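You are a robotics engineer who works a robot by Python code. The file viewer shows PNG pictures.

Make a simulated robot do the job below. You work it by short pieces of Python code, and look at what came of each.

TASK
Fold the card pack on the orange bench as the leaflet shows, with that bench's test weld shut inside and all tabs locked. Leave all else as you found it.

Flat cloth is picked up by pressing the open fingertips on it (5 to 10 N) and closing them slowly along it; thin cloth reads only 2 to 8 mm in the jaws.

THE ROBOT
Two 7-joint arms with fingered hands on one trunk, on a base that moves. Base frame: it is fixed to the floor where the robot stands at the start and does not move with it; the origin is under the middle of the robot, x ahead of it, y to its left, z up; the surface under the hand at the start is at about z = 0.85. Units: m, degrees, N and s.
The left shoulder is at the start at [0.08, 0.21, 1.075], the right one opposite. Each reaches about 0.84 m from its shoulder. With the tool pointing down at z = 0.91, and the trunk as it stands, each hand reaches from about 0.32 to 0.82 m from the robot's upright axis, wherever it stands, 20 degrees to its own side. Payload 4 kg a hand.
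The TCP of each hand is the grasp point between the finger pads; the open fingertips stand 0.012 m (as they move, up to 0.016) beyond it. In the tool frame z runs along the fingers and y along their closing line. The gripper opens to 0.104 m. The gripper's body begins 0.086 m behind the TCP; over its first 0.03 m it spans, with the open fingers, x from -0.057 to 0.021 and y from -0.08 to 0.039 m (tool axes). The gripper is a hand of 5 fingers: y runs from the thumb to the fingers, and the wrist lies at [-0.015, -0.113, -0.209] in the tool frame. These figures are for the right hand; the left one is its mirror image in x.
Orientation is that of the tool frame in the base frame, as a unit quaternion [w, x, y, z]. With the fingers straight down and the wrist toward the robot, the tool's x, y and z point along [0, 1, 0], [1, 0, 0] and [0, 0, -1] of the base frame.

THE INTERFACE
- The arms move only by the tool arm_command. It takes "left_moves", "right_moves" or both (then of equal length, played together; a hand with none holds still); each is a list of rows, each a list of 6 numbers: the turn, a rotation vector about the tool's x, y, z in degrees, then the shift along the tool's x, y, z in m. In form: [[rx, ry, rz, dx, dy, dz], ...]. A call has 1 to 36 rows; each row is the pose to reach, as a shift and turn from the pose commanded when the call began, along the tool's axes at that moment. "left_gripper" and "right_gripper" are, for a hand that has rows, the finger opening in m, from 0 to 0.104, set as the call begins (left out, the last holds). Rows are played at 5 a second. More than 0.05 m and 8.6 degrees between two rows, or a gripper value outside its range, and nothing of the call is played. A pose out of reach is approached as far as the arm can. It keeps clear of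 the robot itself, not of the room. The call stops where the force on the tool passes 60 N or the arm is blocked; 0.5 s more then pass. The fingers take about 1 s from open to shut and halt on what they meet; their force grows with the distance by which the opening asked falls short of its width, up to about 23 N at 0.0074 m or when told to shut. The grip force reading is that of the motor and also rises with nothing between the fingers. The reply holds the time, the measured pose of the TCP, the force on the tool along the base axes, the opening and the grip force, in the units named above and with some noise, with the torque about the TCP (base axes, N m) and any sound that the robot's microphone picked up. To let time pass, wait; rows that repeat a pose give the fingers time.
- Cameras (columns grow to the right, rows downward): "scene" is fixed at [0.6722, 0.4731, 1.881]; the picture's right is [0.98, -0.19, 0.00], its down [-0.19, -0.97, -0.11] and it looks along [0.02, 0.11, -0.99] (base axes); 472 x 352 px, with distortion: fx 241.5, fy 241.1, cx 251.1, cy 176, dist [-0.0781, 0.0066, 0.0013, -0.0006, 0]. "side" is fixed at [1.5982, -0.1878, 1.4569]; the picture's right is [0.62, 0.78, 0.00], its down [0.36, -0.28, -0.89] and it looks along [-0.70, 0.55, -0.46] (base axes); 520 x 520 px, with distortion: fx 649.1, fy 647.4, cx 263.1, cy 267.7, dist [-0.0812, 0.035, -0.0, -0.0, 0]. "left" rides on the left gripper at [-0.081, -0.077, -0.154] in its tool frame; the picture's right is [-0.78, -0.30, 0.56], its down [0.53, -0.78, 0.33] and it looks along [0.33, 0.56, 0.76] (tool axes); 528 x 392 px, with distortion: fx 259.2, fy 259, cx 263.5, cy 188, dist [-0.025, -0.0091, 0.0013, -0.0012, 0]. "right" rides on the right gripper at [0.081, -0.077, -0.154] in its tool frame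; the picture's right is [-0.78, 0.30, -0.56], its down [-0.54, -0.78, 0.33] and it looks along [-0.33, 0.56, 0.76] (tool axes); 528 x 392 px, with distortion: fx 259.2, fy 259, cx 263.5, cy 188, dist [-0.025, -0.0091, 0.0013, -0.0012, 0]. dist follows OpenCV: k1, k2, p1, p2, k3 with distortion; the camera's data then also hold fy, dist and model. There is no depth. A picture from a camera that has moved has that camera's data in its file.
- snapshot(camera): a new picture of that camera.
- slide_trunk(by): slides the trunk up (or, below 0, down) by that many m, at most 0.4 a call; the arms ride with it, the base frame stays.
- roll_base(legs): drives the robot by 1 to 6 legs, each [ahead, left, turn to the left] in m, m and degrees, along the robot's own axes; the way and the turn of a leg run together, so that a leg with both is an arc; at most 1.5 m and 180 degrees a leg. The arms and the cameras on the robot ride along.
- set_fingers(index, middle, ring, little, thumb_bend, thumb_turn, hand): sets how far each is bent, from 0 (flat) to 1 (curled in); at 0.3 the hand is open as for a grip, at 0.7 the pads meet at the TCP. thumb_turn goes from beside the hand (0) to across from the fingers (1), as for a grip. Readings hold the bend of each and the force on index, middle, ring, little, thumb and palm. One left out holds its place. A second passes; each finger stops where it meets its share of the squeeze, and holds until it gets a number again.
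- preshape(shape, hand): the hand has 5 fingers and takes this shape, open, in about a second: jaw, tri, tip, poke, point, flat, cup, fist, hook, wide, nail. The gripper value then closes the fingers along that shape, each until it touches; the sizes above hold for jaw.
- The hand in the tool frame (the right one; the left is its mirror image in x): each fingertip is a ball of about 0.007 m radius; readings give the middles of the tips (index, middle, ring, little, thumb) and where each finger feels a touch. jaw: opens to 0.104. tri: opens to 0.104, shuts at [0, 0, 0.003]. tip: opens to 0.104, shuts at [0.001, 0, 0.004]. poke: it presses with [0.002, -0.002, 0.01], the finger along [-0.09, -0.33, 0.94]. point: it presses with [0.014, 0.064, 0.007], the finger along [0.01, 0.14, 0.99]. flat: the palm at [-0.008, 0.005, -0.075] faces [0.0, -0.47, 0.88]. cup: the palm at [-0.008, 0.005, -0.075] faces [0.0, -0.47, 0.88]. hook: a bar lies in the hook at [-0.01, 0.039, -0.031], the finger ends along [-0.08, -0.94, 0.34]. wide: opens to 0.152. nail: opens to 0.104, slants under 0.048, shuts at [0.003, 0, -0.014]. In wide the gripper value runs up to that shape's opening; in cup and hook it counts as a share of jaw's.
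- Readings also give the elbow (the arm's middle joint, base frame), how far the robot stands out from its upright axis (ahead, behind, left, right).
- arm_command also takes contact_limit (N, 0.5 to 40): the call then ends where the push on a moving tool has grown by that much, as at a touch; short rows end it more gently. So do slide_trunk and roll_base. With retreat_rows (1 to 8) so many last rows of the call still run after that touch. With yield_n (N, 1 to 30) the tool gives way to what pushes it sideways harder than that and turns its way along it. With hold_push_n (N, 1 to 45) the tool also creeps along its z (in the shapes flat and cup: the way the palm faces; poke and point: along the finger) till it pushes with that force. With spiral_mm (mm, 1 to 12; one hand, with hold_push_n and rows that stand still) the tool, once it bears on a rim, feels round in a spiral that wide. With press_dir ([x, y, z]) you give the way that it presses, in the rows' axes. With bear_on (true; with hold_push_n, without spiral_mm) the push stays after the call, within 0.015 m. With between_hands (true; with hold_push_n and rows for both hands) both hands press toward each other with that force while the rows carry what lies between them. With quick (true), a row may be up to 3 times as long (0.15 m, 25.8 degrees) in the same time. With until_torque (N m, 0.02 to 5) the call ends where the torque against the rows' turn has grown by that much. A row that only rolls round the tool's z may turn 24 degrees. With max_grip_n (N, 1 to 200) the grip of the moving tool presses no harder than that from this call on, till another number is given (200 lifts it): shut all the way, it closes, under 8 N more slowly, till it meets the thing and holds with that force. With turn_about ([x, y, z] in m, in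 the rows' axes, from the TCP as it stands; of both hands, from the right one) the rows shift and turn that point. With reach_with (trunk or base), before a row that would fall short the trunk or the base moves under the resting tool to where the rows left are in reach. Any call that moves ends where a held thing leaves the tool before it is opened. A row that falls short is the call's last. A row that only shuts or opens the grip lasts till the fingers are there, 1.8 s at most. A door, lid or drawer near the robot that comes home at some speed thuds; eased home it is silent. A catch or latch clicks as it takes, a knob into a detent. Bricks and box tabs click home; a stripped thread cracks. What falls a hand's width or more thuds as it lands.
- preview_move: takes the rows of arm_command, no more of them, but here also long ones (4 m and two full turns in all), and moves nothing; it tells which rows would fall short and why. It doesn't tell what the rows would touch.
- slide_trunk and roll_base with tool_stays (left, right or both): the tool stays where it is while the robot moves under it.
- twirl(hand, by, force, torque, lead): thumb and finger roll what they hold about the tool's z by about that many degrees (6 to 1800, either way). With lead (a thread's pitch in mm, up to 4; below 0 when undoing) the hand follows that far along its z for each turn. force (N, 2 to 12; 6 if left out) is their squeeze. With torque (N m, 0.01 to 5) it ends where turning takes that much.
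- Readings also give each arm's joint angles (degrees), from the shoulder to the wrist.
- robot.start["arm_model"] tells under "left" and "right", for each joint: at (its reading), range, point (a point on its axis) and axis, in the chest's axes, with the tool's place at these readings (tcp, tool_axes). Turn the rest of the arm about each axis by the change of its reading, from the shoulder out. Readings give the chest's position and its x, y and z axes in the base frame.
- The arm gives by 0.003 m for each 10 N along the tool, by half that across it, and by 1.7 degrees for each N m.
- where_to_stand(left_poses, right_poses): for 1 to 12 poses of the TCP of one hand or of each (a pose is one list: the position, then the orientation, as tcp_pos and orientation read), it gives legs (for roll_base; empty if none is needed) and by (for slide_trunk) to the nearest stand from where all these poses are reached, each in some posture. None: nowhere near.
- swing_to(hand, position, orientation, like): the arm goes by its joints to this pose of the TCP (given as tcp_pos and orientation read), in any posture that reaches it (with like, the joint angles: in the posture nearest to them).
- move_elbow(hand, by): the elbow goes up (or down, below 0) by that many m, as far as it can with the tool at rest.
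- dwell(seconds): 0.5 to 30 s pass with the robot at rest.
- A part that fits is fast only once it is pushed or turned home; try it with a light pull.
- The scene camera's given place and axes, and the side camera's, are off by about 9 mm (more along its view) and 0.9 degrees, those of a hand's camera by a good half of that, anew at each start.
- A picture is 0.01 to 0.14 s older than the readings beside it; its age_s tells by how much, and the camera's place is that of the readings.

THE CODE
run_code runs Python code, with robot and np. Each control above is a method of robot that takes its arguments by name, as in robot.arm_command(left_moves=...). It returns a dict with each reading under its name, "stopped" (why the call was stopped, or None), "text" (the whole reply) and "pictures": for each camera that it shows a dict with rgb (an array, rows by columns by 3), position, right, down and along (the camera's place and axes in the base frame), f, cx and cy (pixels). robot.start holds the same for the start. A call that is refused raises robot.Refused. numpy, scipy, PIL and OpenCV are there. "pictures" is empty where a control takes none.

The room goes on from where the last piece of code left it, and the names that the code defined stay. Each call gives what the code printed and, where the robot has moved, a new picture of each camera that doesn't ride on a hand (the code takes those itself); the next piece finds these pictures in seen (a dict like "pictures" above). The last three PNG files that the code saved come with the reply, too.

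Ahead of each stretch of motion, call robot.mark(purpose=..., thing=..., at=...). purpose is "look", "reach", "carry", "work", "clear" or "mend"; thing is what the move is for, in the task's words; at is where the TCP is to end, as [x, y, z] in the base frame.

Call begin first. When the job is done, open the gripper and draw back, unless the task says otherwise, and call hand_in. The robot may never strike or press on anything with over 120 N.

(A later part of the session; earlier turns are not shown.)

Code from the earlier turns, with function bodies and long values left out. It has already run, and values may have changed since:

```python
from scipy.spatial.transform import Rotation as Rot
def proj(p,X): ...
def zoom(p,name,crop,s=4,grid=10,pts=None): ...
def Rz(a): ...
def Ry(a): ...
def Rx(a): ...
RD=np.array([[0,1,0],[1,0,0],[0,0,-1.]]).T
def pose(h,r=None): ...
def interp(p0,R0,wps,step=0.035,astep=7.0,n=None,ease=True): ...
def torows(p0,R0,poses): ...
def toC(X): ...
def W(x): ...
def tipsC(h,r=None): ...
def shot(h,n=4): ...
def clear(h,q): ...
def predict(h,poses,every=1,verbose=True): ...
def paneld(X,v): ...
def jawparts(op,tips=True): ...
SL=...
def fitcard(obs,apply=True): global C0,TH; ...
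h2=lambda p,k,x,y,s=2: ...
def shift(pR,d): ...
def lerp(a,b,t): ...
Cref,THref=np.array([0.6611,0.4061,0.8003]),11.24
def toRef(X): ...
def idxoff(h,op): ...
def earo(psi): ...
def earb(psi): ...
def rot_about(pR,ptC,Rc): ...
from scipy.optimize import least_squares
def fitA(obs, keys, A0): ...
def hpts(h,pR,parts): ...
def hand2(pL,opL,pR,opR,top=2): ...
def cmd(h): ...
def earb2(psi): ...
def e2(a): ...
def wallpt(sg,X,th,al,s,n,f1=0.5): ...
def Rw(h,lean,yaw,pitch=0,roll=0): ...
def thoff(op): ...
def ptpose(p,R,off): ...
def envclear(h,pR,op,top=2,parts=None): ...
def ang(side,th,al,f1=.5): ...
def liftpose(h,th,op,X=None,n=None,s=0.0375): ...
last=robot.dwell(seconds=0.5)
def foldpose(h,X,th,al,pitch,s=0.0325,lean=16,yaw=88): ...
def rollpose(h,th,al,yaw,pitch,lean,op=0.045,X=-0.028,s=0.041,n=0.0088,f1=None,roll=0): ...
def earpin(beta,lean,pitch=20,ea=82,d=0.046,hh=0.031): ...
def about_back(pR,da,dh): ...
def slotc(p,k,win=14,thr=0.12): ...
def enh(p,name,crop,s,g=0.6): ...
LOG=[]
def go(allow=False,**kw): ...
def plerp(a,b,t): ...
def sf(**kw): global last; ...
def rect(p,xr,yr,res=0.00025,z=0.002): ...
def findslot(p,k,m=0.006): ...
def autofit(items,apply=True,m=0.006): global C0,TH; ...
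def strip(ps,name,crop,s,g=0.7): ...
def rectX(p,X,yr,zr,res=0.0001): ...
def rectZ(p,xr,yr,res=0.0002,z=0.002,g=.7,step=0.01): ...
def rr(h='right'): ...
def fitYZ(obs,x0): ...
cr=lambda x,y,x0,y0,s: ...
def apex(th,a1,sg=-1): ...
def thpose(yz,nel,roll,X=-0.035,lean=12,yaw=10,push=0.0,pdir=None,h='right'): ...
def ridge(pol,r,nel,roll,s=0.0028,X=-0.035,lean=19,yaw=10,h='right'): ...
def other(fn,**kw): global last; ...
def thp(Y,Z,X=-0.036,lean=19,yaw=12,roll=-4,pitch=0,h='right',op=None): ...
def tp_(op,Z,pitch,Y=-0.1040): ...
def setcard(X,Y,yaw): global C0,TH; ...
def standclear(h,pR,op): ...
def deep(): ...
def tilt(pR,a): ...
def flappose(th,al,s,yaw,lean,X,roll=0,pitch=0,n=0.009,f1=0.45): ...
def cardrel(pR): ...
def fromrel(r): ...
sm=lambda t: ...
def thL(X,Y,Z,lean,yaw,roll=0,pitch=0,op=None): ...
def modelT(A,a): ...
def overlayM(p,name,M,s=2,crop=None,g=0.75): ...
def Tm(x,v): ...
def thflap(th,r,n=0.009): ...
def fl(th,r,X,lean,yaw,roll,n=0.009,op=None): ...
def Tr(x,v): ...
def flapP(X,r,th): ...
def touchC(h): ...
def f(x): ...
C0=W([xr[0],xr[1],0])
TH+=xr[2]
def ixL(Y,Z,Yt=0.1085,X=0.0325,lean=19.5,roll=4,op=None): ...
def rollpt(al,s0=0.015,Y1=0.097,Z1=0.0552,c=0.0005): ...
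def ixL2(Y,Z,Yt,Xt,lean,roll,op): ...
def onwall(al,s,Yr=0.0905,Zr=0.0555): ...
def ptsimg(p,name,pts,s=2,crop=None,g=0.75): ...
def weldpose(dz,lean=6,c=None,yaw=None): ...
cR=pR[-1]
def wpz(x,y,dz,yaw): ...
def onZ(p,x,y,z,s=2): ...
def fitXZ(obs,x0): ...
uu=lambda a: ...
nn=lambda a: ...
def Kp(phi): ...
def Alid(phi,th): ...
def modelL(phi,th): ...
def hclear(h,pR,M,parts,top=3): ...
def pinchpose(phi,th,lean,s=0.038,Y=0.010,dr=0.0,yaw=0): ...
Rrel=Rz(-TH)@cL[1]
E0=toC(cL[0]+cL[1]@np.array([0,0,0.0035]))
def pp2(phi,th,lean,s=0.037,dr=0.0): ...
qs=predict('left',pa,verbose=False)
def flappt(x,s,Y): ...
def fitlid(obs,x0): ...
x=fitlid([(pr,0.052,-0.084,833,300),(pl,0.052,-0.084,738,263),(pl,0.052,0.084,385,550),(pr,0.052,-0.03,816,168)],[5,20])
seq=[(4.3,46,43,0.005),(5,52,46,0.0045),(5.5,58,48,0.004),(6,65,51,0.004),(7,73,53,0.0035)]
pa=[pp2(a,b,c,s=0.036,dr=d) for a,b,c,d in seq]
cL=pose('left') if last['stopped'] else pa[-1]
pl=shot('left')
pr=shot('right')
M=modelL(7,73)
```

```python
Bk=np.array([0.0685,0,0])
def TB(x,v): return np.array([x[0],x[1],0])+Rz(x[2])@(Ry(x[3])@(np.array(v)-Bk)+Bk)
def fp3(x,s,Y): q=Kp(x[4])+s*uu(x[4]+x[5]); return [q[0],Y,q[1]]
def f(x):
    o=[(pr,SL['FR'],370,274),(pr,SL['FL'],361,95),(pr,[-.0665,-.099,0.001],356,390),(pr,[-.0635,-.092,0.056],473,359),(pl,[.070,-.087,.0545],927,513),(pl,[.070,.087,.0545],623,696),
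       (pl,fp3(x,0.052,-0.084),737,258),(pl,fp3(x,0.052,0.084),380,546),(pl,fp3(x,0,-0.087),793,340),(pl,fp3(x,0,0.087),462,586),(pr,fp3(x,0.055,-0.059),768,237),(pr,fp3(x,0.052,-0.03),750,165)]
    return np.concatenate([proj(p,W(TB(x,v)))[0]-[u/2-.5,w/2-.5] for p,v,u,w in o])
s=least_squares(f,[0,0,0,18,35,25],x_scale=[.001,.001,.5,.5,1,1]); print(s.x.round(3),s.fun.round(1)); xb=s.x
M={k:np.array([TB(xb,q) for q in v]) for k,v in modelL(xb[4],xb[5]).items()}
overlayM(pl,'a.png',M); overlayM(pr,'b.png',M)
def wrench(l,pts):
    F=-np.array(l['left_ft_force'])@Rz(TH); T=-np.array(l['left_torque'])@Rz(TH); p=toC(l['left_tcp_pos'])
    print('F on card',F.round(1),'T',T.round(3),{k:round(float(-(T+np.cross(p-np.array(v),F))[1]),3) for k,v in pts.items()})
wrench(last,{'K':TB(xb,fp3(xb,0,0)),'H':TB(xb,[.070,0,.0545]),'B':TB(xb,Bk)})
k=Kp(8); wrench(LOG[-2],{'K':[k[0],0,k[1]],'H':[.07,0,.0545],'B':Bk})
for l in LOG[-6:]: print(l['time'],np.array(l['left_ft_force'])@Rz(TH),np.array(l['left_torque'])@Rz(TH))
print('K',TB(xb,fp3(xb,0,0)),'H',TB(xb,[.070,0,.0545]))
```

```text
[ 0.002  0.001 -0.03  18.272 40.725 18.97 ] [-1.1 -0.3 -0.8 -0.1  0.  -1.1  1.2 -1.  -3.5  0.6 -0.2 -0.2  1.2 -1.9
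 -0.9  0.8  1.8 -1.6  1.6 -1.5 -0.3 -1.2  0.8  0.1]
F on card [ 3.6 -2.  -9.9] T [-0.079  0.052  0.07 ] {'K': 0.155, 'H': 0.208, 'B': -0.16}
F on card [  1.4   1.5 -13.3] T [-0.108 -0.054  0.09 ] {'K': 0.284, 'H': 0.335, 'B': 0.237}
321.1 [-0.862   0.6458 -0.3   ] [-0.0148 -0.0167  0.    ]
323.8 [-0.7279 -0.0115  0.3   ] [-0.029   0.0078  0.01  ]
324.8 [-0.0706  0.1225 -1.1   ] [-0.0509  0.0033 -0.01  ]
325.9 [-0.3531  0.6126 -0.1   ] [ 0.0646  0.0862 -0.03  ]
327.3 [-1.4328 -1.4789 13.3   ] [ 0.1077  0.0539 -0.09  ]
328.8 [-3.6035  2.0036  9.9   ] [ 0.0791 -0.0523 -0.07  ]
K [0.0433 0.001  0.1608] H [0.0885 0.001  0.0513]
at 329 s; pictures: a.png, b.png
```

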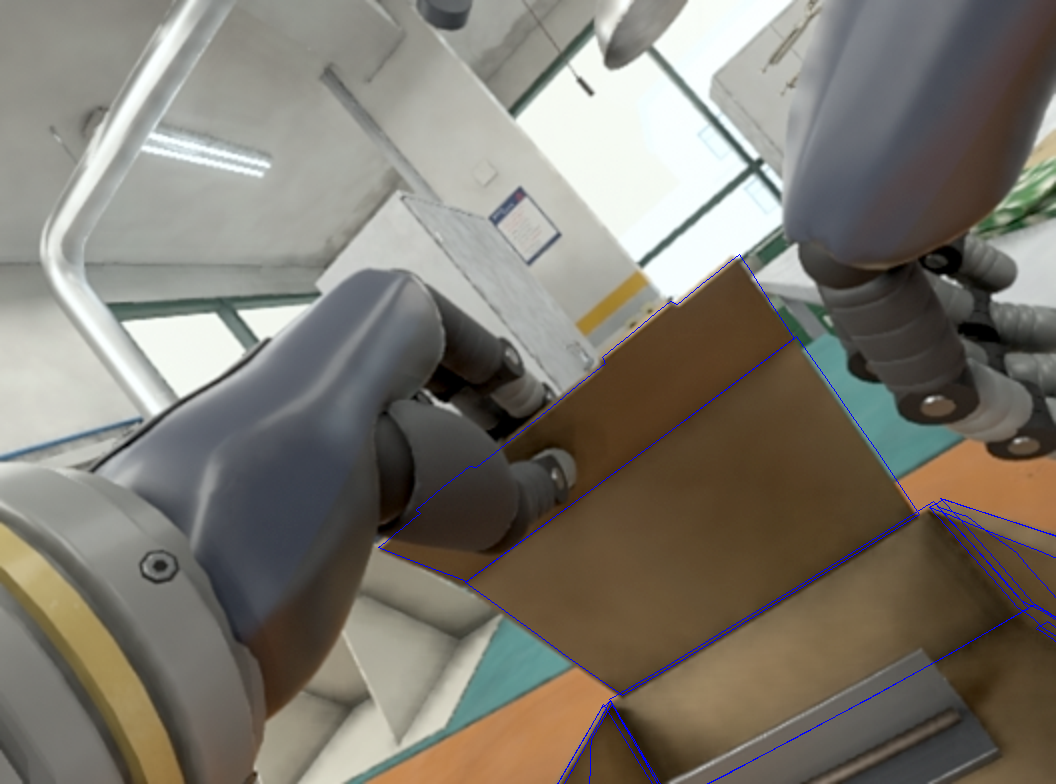

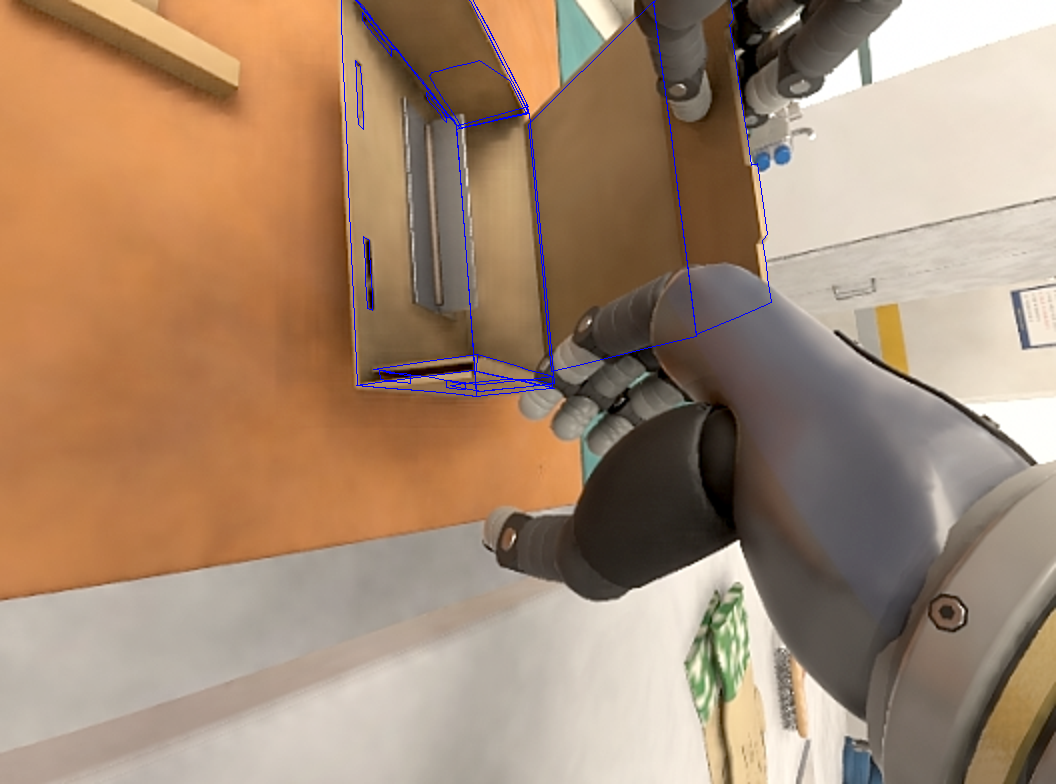

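```python
Rrel=Ry(53-24)@Rz(-TH)@cL[1]
U=pp2(12,19,56,s=0.036,dr=0.0)
print(toC(U[0]),toC(cL[0]),toC(pose('left')[0]))
left_seq=[U]+[pp2(a,b,c,s=0.036) for a,b,c in [(12,35,60),(12,55,61),(11,75,62)]]
def fingerpose(phi,th,lean,s,op,Y=None,n=0.0082):
    q=Kp(phi)+s*uu(phi+th)+n*nn(phi+th)
    return ptpose([q[0],(E0[1]-0.007) if Y is None else Y,q[1]],Ry(-(lean-24))@Rrel,idxoff('left',op))
left_seq+=[fingerpose(10,100,55,0.036,0.025),fingerpose(10,120,50,0.034,0.025),fingerpose(10,138,48,0.032,0.025)]
ths=[(12,19),(12,35),(12,55),(11,75),(10,100),(10,120),(10,138)]
path=interp(*cL,left_seq); qs=predict('left',path,verbose=False); print([q.round(0).tolist() for q in qs[::4]])
for lean,yaw,pitch in [(32,85,12),(36,90,8),(30,95,10)]:
    RP=ptpose([-0.040,-0.066,0.009],Rw('right',lean,yaw,pitch),idxoff('right',0.04))
    q=predict('right',interp(*cR,[RP]),verbose=False)[-1]
    print(lean,yaw,pitch,clear('right',q)[0],q[5].round(0),envclear('right',RP,0.04,2),hclear('right',RP,modelL(12,19),jawparts(0.04),3))
    print('   ',[hand2(p,0.002 if i<4 else 0.025,RP,0.04,1)[0] for i,p in enumerate(left_seq)])
    print('   ',[min(paneld(toC(c),modelL(*t)['flap'][[0,1,10,11]])-r for k,c,r in hpts('right',RP,jawparts(0.04))).round(3) for t in ths])
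for p,t,i in zip(left_seq,ths,range(9)): print(t,toC(p[0]).round(3),hclear('left',p,modelL(*t),jawparts(0.002 if i<4 else 0.025),5))
```

```text
[0.0239 0.0114 0.2032] [0.0177 0.0114 0.177 ] [0.013  0.0114 0.1865]
[[56.0, 19.0, -86.0, 115.0, -44.0, -44.0, 50.0], [70.0, 22.0, -106.0, 114.0, -48.0, -47.0, 61.0]]
32 85 12 (np.float64(0.072), 'elbow', 'white') -56.0 [(0.002, 'idx_tip', 'bench'), (0.01, 'mid_tip', 'bench')] [(-0.0, 'idx_tip', 'base'), (0.008, 'mid_tip', 'base'), (0.013, 'idx_up', 'base')]
    [(0.033, 'cam', 'wrist'), (0.03, 'cam', 'wrist'), (0.031, 'cam', 'wrist'), (0.03, 'cam', 'wrist'), (0.036, 'cam', 'wrist'), (0.033, 'cam', 'wrist'), (0.029, 'cam', 'wrist')]
    [np.float64(0.096), np.float64(0.094), np.float64(0.08), np.float64(0.065), np.float64(0.051), np.float64(0.048), np.float64(0.054)]
36 90 8 (np.float64(0.055), 'cam', 'white') -50.0 [(0.002, 'idx_tip', 'bench'), (0.011, 'mid_tip', 'bench')] [(-0.0, 'idx_tip', 'base'), (0.009, 'mid_tip', 'base'), (0.013, 'idx_up', 'base')]
    [(0.046, 'cam', 'wrist'), (0.041, 'cam', 'wrist'), (0.04, 'cam', 'wrist'), (0.039, 'cam', 'wrist'), (0.044, 'cam', 'wrist'), (0.042, 'cam', 'wrist'), (0.038, 'cam', 'wrist')]
    [np.float64(0.104), np.float64(0.101), np.float64(0.085), np.float64(0.07), np.float64(0.058), np.float64(0.057), np.float64(0.061)]
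30 95 10 (np.float64(0.064), 'fore', 'helmet') -58.0 [(0.002, 'idx_tip', 'bench'), (0.01, 'mid_tip', 'bench')] [(-0.0, 'idx_tip', 'base'), (0.008, 'mid_tip', 'base'), (0.012, 'idx_up', 'base')]
    [(0.039, 'cam', 'wrist'), (0.039, 'cam', 'wrist'), (0.042, 'cam', 'wrist'), (0.043, 'cam', 'wrist'), (0.047, 'th', 'little_up'), (0.045, 'cam', 'wrist'), (0.04, 'cam', 'wrist')]
    [np.float64(0.096), np.float64(0.083), np.float64(0.069), np.float64(0.063), np.float64(0.052), np.float64(0.049), np.float64(0.056)]
(12, 19) [0.024 0.011 0.203] [(-0.001, 'little_tip', 'flap'), (-0.0, 'idx_tip', 'flap'), (-0.0, 'th', 'flap'), (0.002, 'mid_tip', 'flap'), (0.002, 'ring_tip', 'flap')]
(12, 35) [0.016 0.011 0.197] [(0.0, 'idx_tip', 'flap'), (0.0, 'th', 'flap'), (0.002, 'mid_tip', 'flap'), (0.003, 'little_tip', 'flap'), (0.004, 'ring_tip', 'flap')]
(12, 55) [0.009 0.011 0.186] [(0.0, 'idx_tip', 'flap'), (0.0, 'th', 'flap'), (0.002, 'mid_tip', 'flap'), (0.005, 'ring_tip', 'flap'), (0.008, 'little_tip', 'flap')]
(11, 75) [0.008 0.011 0.175] [(-0.001, 'idx_tip', 'flap'), (-0.0, 'th', 'flap'), (0.001, 'mid_tip', 'flap'), (0.005, 'ring_tip', 'flap'), (0.012, 'little_tip', 'flap')]
(10, 100) [-0.001  0.013  0.153] [(0.001, 'idx_tip', 'flap'), (0.002, 'mid_tip', 'flap'), (0.006, 'ring_tip', 'flap'), (0.012, 'th', 'flap'), (0.017, 'little_tip', 'flap')]
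(10, 120) [0.003 0.013 0.143] [(0.001, 'idx_tip', 'flap'), (0.001, 'mid_tip', 'flap'), (0.005, 'ring_tip', 'flap'), (0.011, 'th', 'flap'), (0.017, 'little_tip', 'flap')]
(10, 138) [0.01  0.013 0.137] [(-0.0, 'mid_tip', 'flap'), (0.001, 'idx_tip', 'flap'), (0.003, 'ring_tip', 'flap'), (0.015, 'little_tip', 'flap'), (0.015, 'mid_up', 'flap')]
at 329 s; pictures: none, as the robot has not moved
```

```python
U=pp2(12.5,19,55,s=0.036,dr=0.002)
RP=ptpose([-0.040,-0.066,0.009],Rw('right',32,90,10),idxoff('right',0.04))
Rh=shift(RP,[-0.005,-0.01,0.085]); Rm=shift(RP,[0,0,0.022])
pL=[plerp(cL,U,t) for t in (0.15,0.35,0.55,0.72,0.87,1,1,1,1)]
pR=interp(*cR,[Rh],n=5,ease=False)+[plerp(Rh,Rm,t) for t in (0.2,0.5,0.8,1)]
print([hand2(a,0.002,b,0.04,1)[0][0] for a,b in zip(pL,pR)], [toC(p[0]).round(3).tolist() for p in pR])
Mt={k:np.array([TB(xb,q) for q in v]) for k,v in modelL(xb[4],xb[5]).items()}
print([hclear('right',p,Mt,jawparts(0.04),1) for p in pR[:5]])
print([clear('right',q)[0] for q in predict('right',pR,verbose=False)][::2])
```

```text
[0.039, 0.038, 0.031, 0.027, 0.023, 0.027, 0.031, 0.033, 0.033] [[-0.042, -0.127, 0.117], [-0.043, -0.121, 0.114], [-0.043, -0.115, 0.111], [-0.044, -0.108, 0.108], [-0.045, -0.102, 0.105], [-0.044, -0.1, 0.092], [-0.042, -0.097, 0.073], [-0.041, -0.094, 0.054], [-0.04, -0.092, 0.042]]
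[[(0.011, 'idx_tip', 'wR')], [(0.005, 'idx_tip', 'sR')], [(0.001, 'idx_tip', 'sR')], [(0.002, 'idx_tip', 'sR')], [(0.008, 'idx_tip', 'iR')]]
[(np.float64(0.078), 'fore', 'helmet'), (np.float64(0.074), 'fore', 'helmet'), (np.float64(0.07), 'fore', 'helmet'), (np.float64(0.072), 'fore', 'helmet'), (np.float64(0.074), 'fore', 'helmet')]
at 329 s; pictures: none, as the robot has not moved
```

```python
pL=[plerp(cL,U,t) for t in (0.12,0.3,0.5,0.7,0.87,1)]
robot.mark(purpose='mend',thing='card pack: set the tipped tray flat again',at=[float(v) for v in U[0]])
go(left_moves=torows(*cL,pL),allow=True); cL=pose('left') if last['stopped'] else pL[-1]
rr('left'); print(touchC('left'), last['stopped'], np.array(last['left_torque'])@Rz(TH))
pl=shot('left'); pr=shot('right')
M=modelL(12.5,19)
overlayM(pl,'a.png',M); overlayM(pr,'b.png',M)
autofit([(pr,['FL','FR'])],False,0.012)
```

```text
t 330.5 left tcp [0.0227 0.0109 0.2019] F [-0.4 -0.8 -0.3] ff [8.1, 1.6, 1.2, 0.0, 11.9, 0.1] bend [0.66, 0.7, 0.71, 0.71, 0.71, 1.0] w 0.0008
  tips [[0.0321, 0.0028, 0.2068], [0.0308, 0.0215, 0.2058], [0.0287, 0.0388, 0.2076], [0.0211, 0.0518, 0.2184], [0.021, 0.0105, 0.1985]]
  touch [[-0.0069, 0.0063, 0.0031], [0.0104, 0.0024, 0.0025], [0.0263, -0.0007, -0.0003], None, [0.0002, 0.0006, 0.0036]]
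[[0.0281, 0.0031, 0.2046], [0.0271, 0.0208, 0.2034], [0.0245, 0.037, 0.204], None, [0.026, 0.0109, 0.2003]] None [-0.0056  0.0947  0.05  ]
FL [ 5.6 -0.9] score 0.15
FR [ 4.9 -9.6] score 0.01
moved [ 0.0051 -0.0015 -0.6534] res mm [ 0. -0.]
at 330 s; pictures: scene, side, a.png, b.png
```

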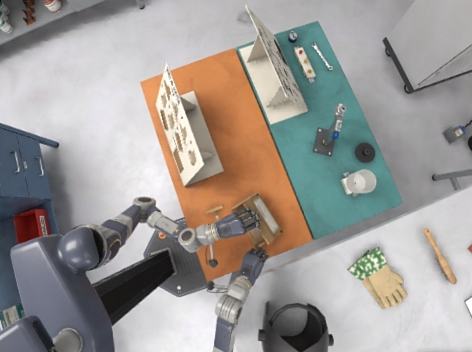

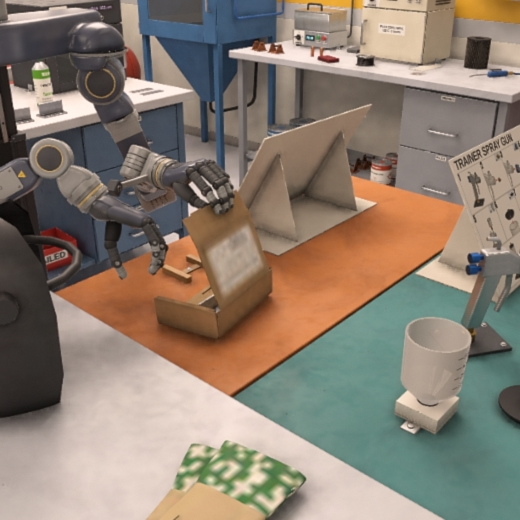

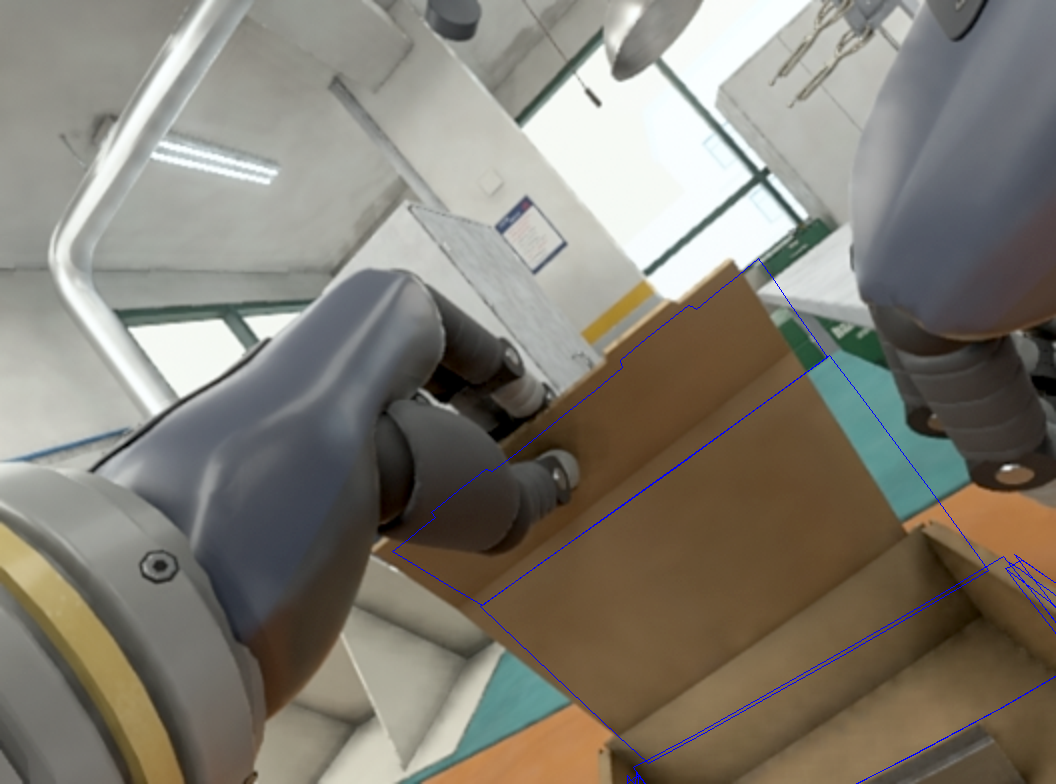

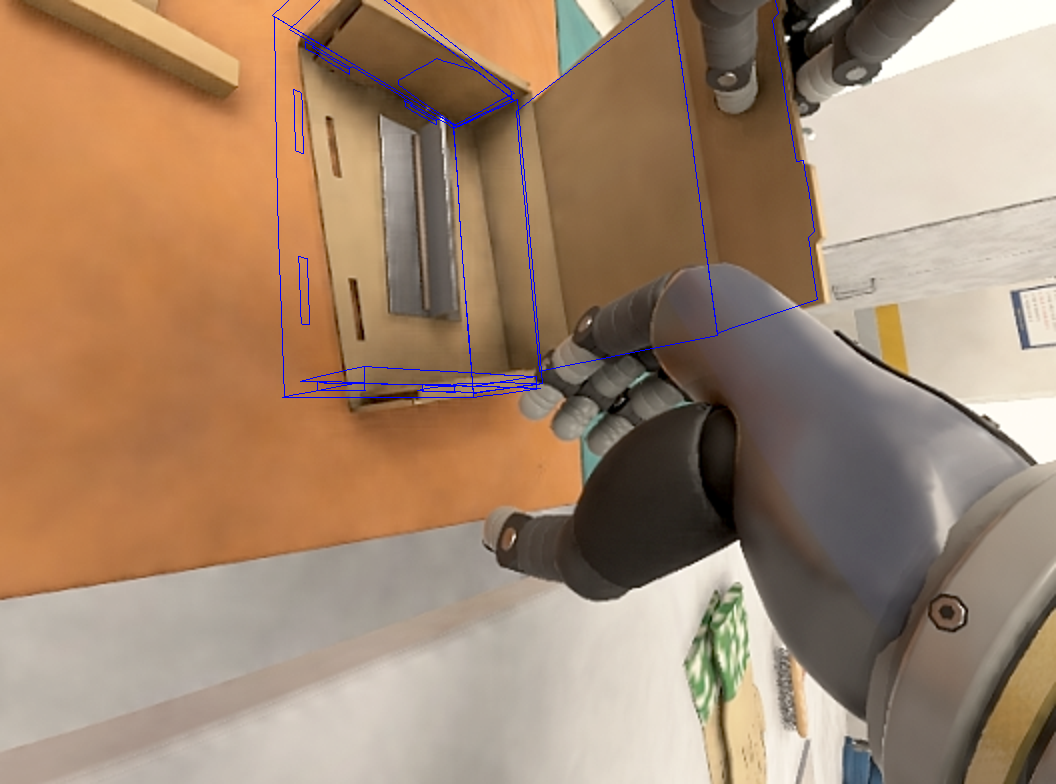

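```python
fitcard([h2(pr,'FL',334,147),h2(pr,'FR',357,309)])
autofit([(pr,['FL','FR'])],True,0.004)
print(toRef(C0),TH-THref)
x=fitlid([(pl,0.052,-0.084,731,261),(pl,0.052,0.084,372,549),(pl,0,-0.087,793,354),(pl,0,0.087,468,594),(pr,0.052,-0.084,828,303),(pr,0.055,-0.059,824,240),(pr,0.055,-0.031,815,168)],[20,15])
M=modelL(*x); overlayM(pl,'a.png',M); overlayM(pr,'b.png',M)
Em=toC(pose('left')[0]+pose('left')[1]@[0,0,0.0035]); print(Em,Kp(x[0])+0.036*uu(x[0]+x[1]),toC(cL[0]+cL[1]@[0,0,0.0035]))
print([onZ(pr,*q,0.005).round(3) for q in ((380,117),(391,312),(461,319))])
print(np.degrees(Rot.from_matrix(Rz(-TH)@cL[1]@RD.T).as_euler('zyx')))
```

```text
card moved [0.0257 0.0008 6.4151] res [ 0. -0. -0.  0.]
C0 [0.6856 0.4183 0.8003] TH 21.45346565926662
FL [-0.6 -0.1] score 0.20
FR [0.1 0.1] score 0.23
moved [-0.0003  0.0005  0.4788] res mm [-0.   0.1  0.  -0.1]
C0 [0.6852 0.4186 0.8003] TH 21.932248918823074
[0.0261 0.0076 0.    ] 10.692248918823074
phi,theta [15.4 12.2] [ 0.3  6.1 15.2 -4.1  0.5  4.   6.1  5.2 -1.2  0.2 -0.5  1.5 -1.5  4.6]
[0.0013 0.0095 0.1999] [0.0218 0.2006] [0.0018 0.0099 0.1989]
[array([-0.02 ,  0.072,  0.005]), array([-0.034, -0.047,  0.005]), array([ 0.025, -0.051,  0.005])]
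[-21.4549 -54.0206 -12.2866]
at 330 s; pictures: a.png, b.png
```

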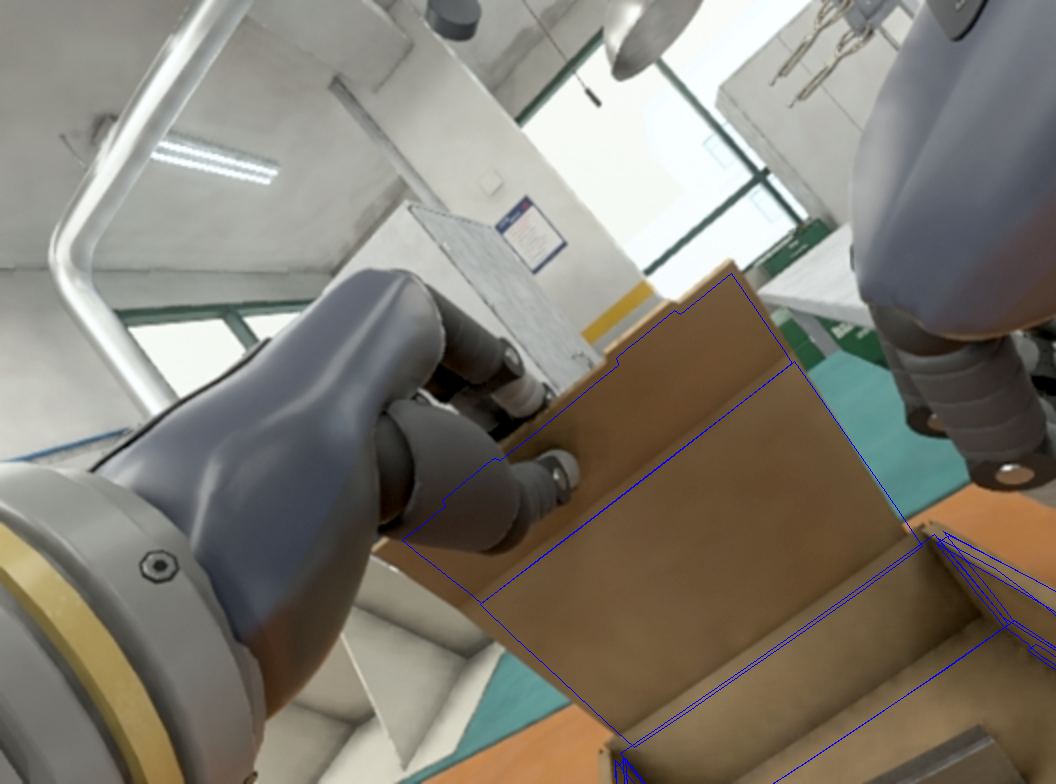

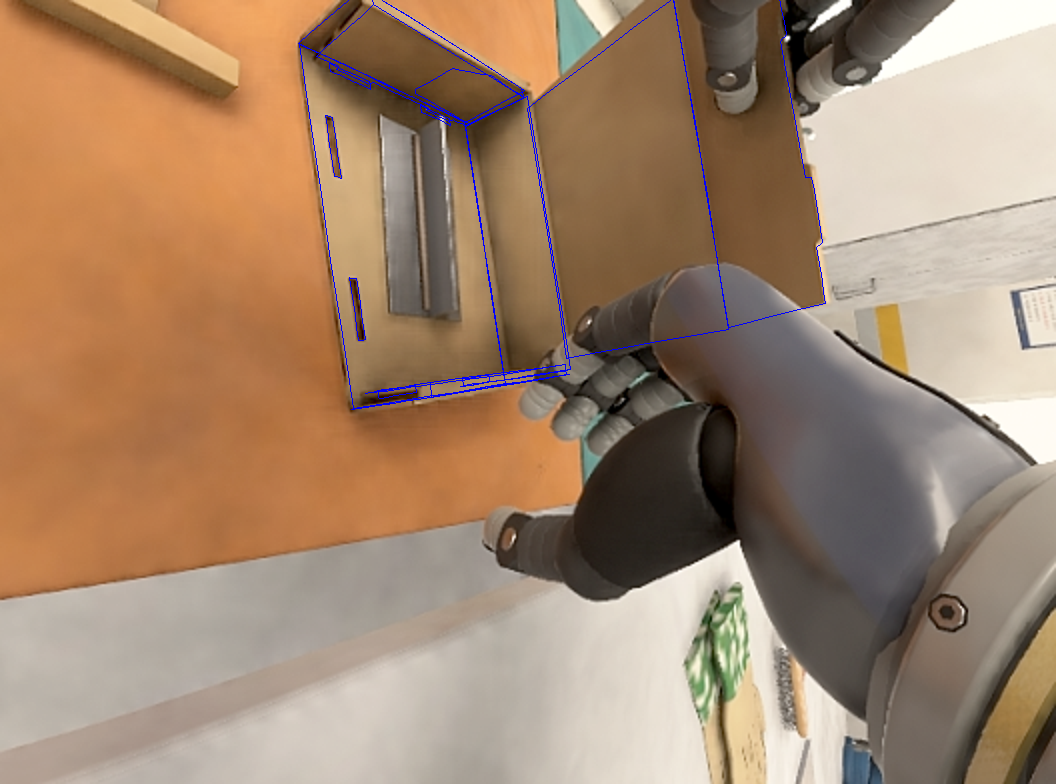

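```python
pd=shot('side',6)
zoom(pd,'a.png',(145,170,290,345),6); zoom(pl,'b.png',(290,240,528,392),4)
```

```text
at 330 s; pictures: a.png, b.png
```

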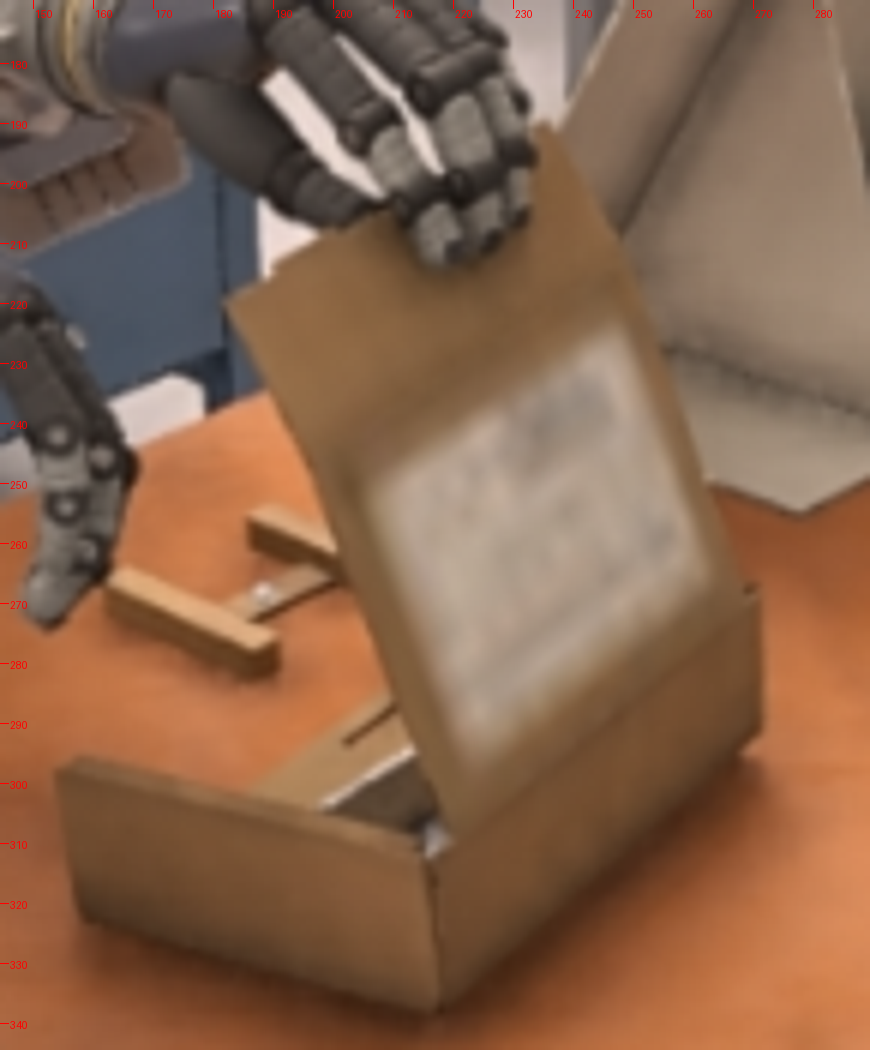

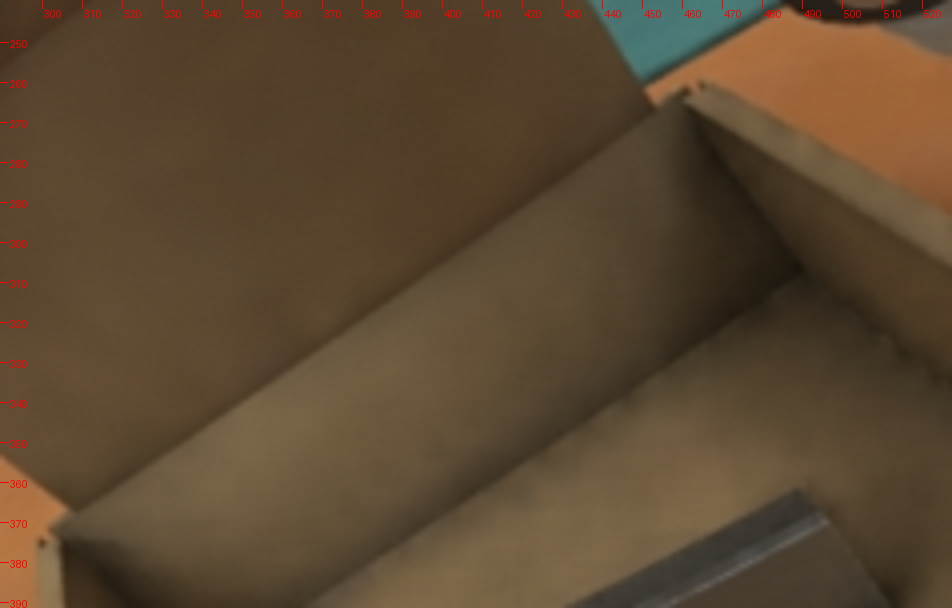

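```python
def T6(x,v): return np.array([x[0],x[1],x[6]])+Rz(x[2])@Ry(x[3])@Rx(x[7])@np.array(v)
def obs6(x):
    D=lambda a,b:cr(a,b,145,170,6); Lz=lambda a,b:cr(a,b,290,240,4); t=lambda a,b:(a/2-.5,b/2-.5)
    return [(pr,SL['FR'],*t(357,309)),(pr,SL['FL'],*t(334,147)),(pr,[-.0675,-.099,0.001],*t(351,410)),(pr,[-.0675,.099,0.001],*t(300,44)),
      (pl,[.069,-.087,.0535],*Lz(655,106)),(pl,[.069,.087,.0535],*Lz(80,512)),(pl,[.0655,-.090,.002],*Lz(803,271)),
      (pl,fp3(x,0.052,-0.084),*t(731,261)),(pl,fp3(x,0.052,0.084),*t(372,549)),(pl,fp3(x,0,-0.087),*t(793,354)),(pl,fp3(x,0,0.087),*t(468,594)),
      (pr,fp3(x,0.052,-0.084),*t(828,303)),(pr,fp3(x,0.055,-0.059),*t(824,240)),(pr,fp3(x,0.055,-0.031),*t(815,168)),
      (pd,[0.068,-0.099,0],*D(440,1012)),(pd,[-0.0675,-0.099,0],*D(82,919)),(pd,[-0.0675,-0.099,0.054],*D(56,771)),(pd,[0.068,0.099,0],*D(762,742)),(pd,fp3(x,0.052,-0.084),*D(225,303)),(pd,fp3(x,0.052,0.084),*D(550,122))]
f=lambda x:np.concatenate([proj(p,W(T6(x,v)))[0]-[u,w] for p,v,u,w in obs6(x)])
s=least_squares(f,[0,0,0,0,20,15,0,0],x_scale=[.001,.001,.5,.5,1,1,.001,.5]); print(s.x.round(4),s.fun.round(1)); x6=s.x
M={k:np.array([T6(x6,q) for q in v]) for k,v in modelL(x6[4],x6[5]).items()}
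overlayM(pl,'a.png',M); overlayM(pr,'b.png',M)
print('corners',[T6(x6,[a,b,0]).round(4).tolist() for a in(-.0665,.0685) for b in(-.099,.099)])
print('E',T6(x6,fp3(x6,0.036,0.01)),Em)
```

```text
[ 0.0022  0.001   0.1946 -4.7516 14.1166 18.9395  0.0047  0.3428] [ 1.8 -0.6  1.3 -0.5  1.2 -0.3 -0.1 -0.5  3.1  1.5  0.5  1.8  1.4 -0.
  4.5 -0.9  4.   0.1 -1.5 -3.2 -2.7  2.8  1.1 -0.8  1.4 -1.9  0.1 -1.5
  2.   0.5  1.2  1.   1.3  0.3  2.3 -2.8  2.3 -0.1  0.6 -1. ]
corners [[-0.0637, -0.0982, -0.0014], [-0.0645, 0.0998, -0.0002], [0.0708, -0.0978, 0.0098], [0.0701, 0.1002, 0.011]]
E [0.007  0.0098 0.2055] [0.0013 0.0095 0.1999]
at 330 s; pictures: a.png, b.png
```

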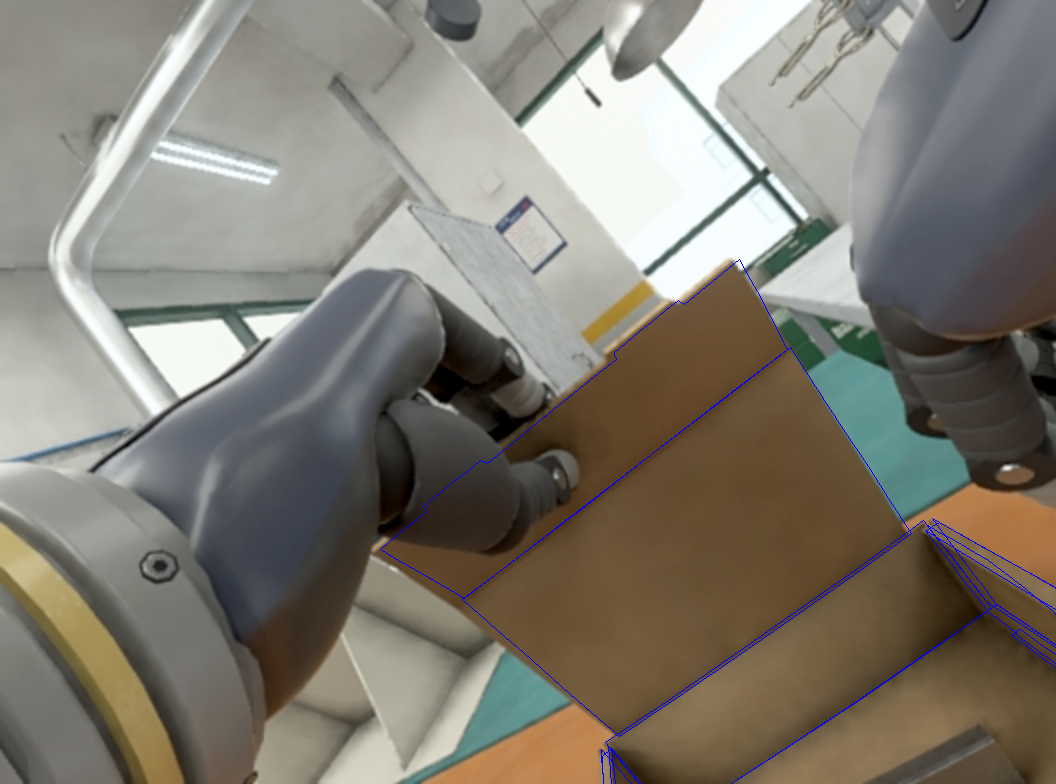

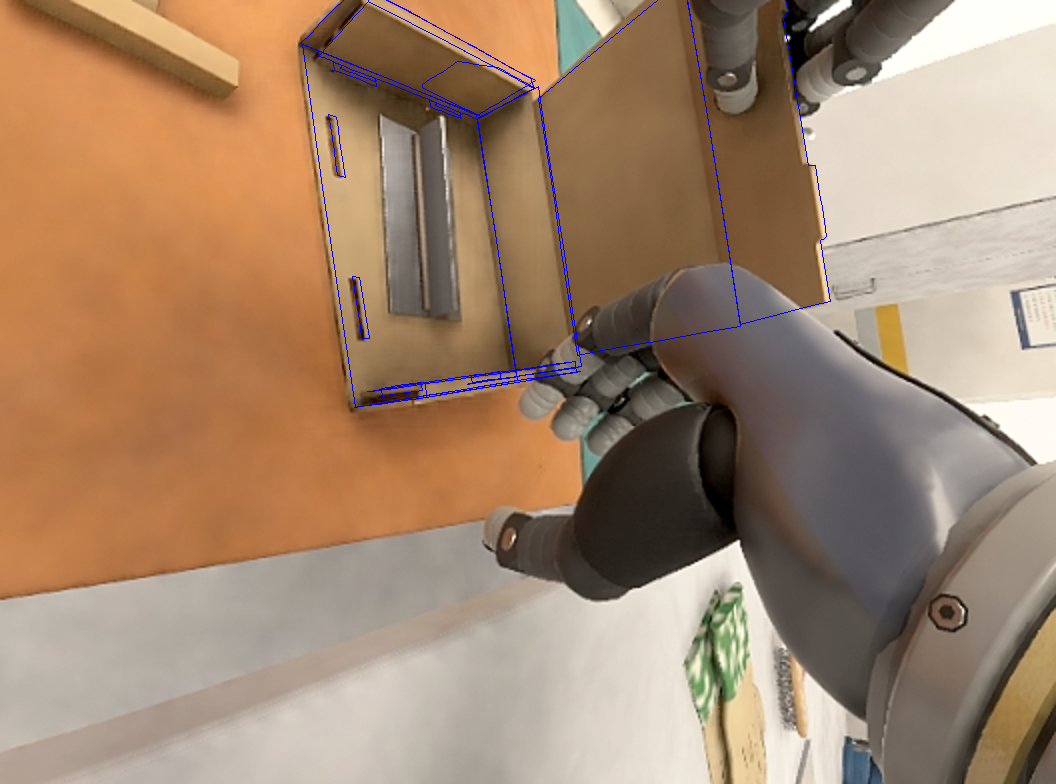

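```python
C0=W([0.0015,0.0005,0]); TH+=0.2
Rrel=Ry(55-24)@Rz(-TH)@cL[1]; E0=toC(cL[0]+cL[1]@np.array([0,0,0.0035])); print(E0)
SP=0.031
U=pp2(14,18,54,s=SP,dr=0.002); print(toC(U[0]+U[1]@[0,0,0.0035]))
left_seq=[U]+[pp2(a,b,c,s=SP) for a,b,c in [(13,35,61),(12,55,62),(11,75,62)]]+[fingerpose(10,100,55,0.034,0.025),fingerpose(10,120,50,0.033,0.025),fingerpose(10,138,48,0.032,0.025)]
for lean,yaw,pitch in [(32,80,10),(32,88,10),(34,84,6)]:
    RP=ptpose([-0.042,-0.067,0.009],Rw('right',lean,yaw,pitch),idxoff('right',0.04))
    q=predict('right',interp(*cR,[RP]),verbose=False)[-1]
    print(lean,yaw,pitch,clear('right',q),q[5].round(0),envclear('right',RP,0.04,3),hclear('right',RP,modelL(12,19),jawparts(0.04),3))
    print('   ',[hand2(p,0.002 if i<4 else 0.025,RP,0.04,1)[0] for i,p in enumerate(left_seq)])
    print('   ',[float(min(paneld(toC(c),modelL(*t)['flap'][[0,1,10,11]])-r for k,c,r in hpts('right',RP,jawparts(0.04))).round(3)) for t in ths])
print(toC(cR[0]),tipsC('right').round(3))
```

```text
[0.0003 0.0094 0.1989]
[0.0254 0.0094 0.1938]
32 80 10 [(np.float64(0.046), 'fore', 'helmet'), (np.float64(0.059), 'cam', 'white')] -50.0 [(0.002, 'idx_tip', 'bench'), (0.008, 'th', 'bench'), (0.01, 'mid_tip', 'bench')] [(-0.0, 'idx_tip', 'base'), (0.008, 'mid_tip', 'base'), (0.011, 'little_tip', 'iR')]
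    [(0.062, 'cam', 'wrist'), (0.056, 'cam', 'wrist'), (0.055, 'cam', 'wrist'), (0.054, 'cam', 'wrist'), (0.062, 'cam', 'wrist'), (0.06, 'cam', 'wrist'), (0.057, 'cam', 'wrist')]
    [0.097, 0.094, 0.08, 0.065, 0.051, 0.049, 0.055]
32 88 10 [(np.float64(0.038), 'fore', 'helmet'), (np.float64(0.057), 'cam', 'white')] -52.0 [(0.002, 'idx_tip', 'bench'), (0.011, 'mid_tip', 'bench'), (0.012, 'th', 'bench')] [(-0.0, 'idx_tip', 'base'), (0.009, 'mid_tip', 'base'), (0.013, 'idx_up', 'base')]
    [(0.061, 'cam', 'wrist'), (0.056, 'cam', 'wrist'), (0.056, 'cam', 'wrist'), (0.055, 'cam', 'wrist'), (0.057, 'th', 'little_up'), (0.055, 'th', 'little_up'), (0.054, 'th', 'little_up')]
    [0.099, 0.096, 0.082, 0.067, 0.053, 0.051, 0.057]
34 84 6 [(np.float64(0.035), 'fore', 'helmet'), (np.float64(0.042), 'cam', 'white')] -46.0 [(0.002, 'idx_tip', 'bench'), (0.007, 'th', 'bench'), (0.011, 'mid_tip', 'bench')] [(-0.0, 'idx_tip', 'base'), (0.009, 'mid_tip', 'base'), (0.013, 'little_tip', 'iR')]
    [(0.075, 'cam', 'wrist'), (0.068, 'cam', 'wrist'), (0.066, 'cam', 'wrist'), (0.064, 'cam', 'wrist'), (0.066, 'th', 'little_up'), (0.064, 'th', 'little_up'), (0.063, 'th', 'little_up')]
    [0.101, 0.098, 0.082, 0.068, 0.055, 0.054, 0.059]
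[-0.0847 -0.1253  0.12  ] [[-0.068 -0.107  0.116]
 [-0.056 -0.117  0.123]
 [-0.047 -0.127  0.132]
 [-0.039 -0.131  0.15 ]
 [-0.1   -0.146  0.117]]
at 330 s; pictures: none, as the robot has not moved
```

```python
RP=ptpose([-0.042,-0.067,0.009],Rw('right',30,83,14),idxoff('right',0.04))
Rh=shift(RP,[-0.004,0,0.072]); Rm=shift(RP,[0,0,0.008]); Rd=shift(RP,[0,0,-0.007])
pR=interp(*cR,[Rh,Rm],n=8)+[shift(RP,[0,0,0.001]),shift(RP,[0,0,-0.003]),Rd]
pL=[plerp(cL,U,t) for t in (0.2,0.5,0.8,1)]+[U]*7
M=modelL(14,18)
print([hclear('right',p,M,jawparts(0.04),1)[0][0] for p in pR],[hand2(a,0.002,b,0.04,1)[0][0] for a,b in zip(pL,pR)],[clear('right',q)[0][0] for q in predict('right',pR,verbose=False)])
robot.mark(purpose='reach',thing="card pack: hold the tray's floor down for folding the lid's flap",at=[float(v) for v in RP[0]])
go(left_moves=torows(*cL,pL),right_moves=torows(*cR,pR),right_gripper=0.04,allow=True)
print(last['stopped'])
cL,cR=(pose('left'),pose('right')) if last['stopped'] else (pL[-1],pR[-1])
rr('left'); rr('right'); print(touchC('right'))
pl=shot('left'); pr=shot('right')
overlayM(pl,'a.png',M); overlayM(pr,'b.png',M)
```

```text
[0.048, 0.041, 0.035, 0.03, 0.027, 0.019, 0.013, 0.008, 0.001, -0.003, -0.007] [0.036, 0.037, 0.032, 0.029, 0.031, 0.037, 0.042, 0.046, 0.047, 0.048, 0.049] [np.float64(0.076), np.float64(0.068), np.float64(0.061), np.float64(0.054), np.float64(0.047), np.float64(0.045), np.float64(0.047), np.float64(0.047), np.float64(0.048), np.float64(0.049), np.float64(0.049)]
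None
t 333.1 left tcp [0.0211 0.0097 0.1972] F [ 0.8 -0.5  0.2] ff [8.6, 1.6, 1.3, 0.4, 13.0, 0.0] bend [0.66, 0.7, 0.7, 0.71, 0.72, 1.0] w 0.0
  tips [[0.0296, 0.0006, 0.202], [0.0316, 0.018, 0.2021], [0.0306, 0.0367, 0.2027], [0.024, 0.0503, 0.2139], [0.0201, 0.0095, 0.1932]]
  touch [[-0.0072, 0.0066, 0.0034], [0.0094, 0.0022, 0.0026], [0.0264, -0.0006, -0.0013], [0.0404, 0.0018, -0.0151], [0.0004, 0.0011, 0.004]]
t 333.1 right tcp [-0.0422 -0.0901  0.0195] F [-0.6  1.3 13.3] ff [13.3, 0.0, 0.0, 0.0, 0.0, 0.1] bend [0.57, 0.55, 0.55, 0.55, 0.55, 1.0] w 0.0391
  tips [[-0.0397, -0.0671, 0.0116], [-0.0253, -0.067, 0.0181], [-0.0126, -0.0676, 0.0284], [-0.0056, -0.0637, 0.0478], [-0.0463, -0.118, 0.0209]]
  touch [[0.0082, 0.025, 0.0105], None, None, None, None]
[[-0.0386, -0.0673, 0.003], None, None, None, None]
at 333 s; pictures: scene, side, a.png, b.png
```

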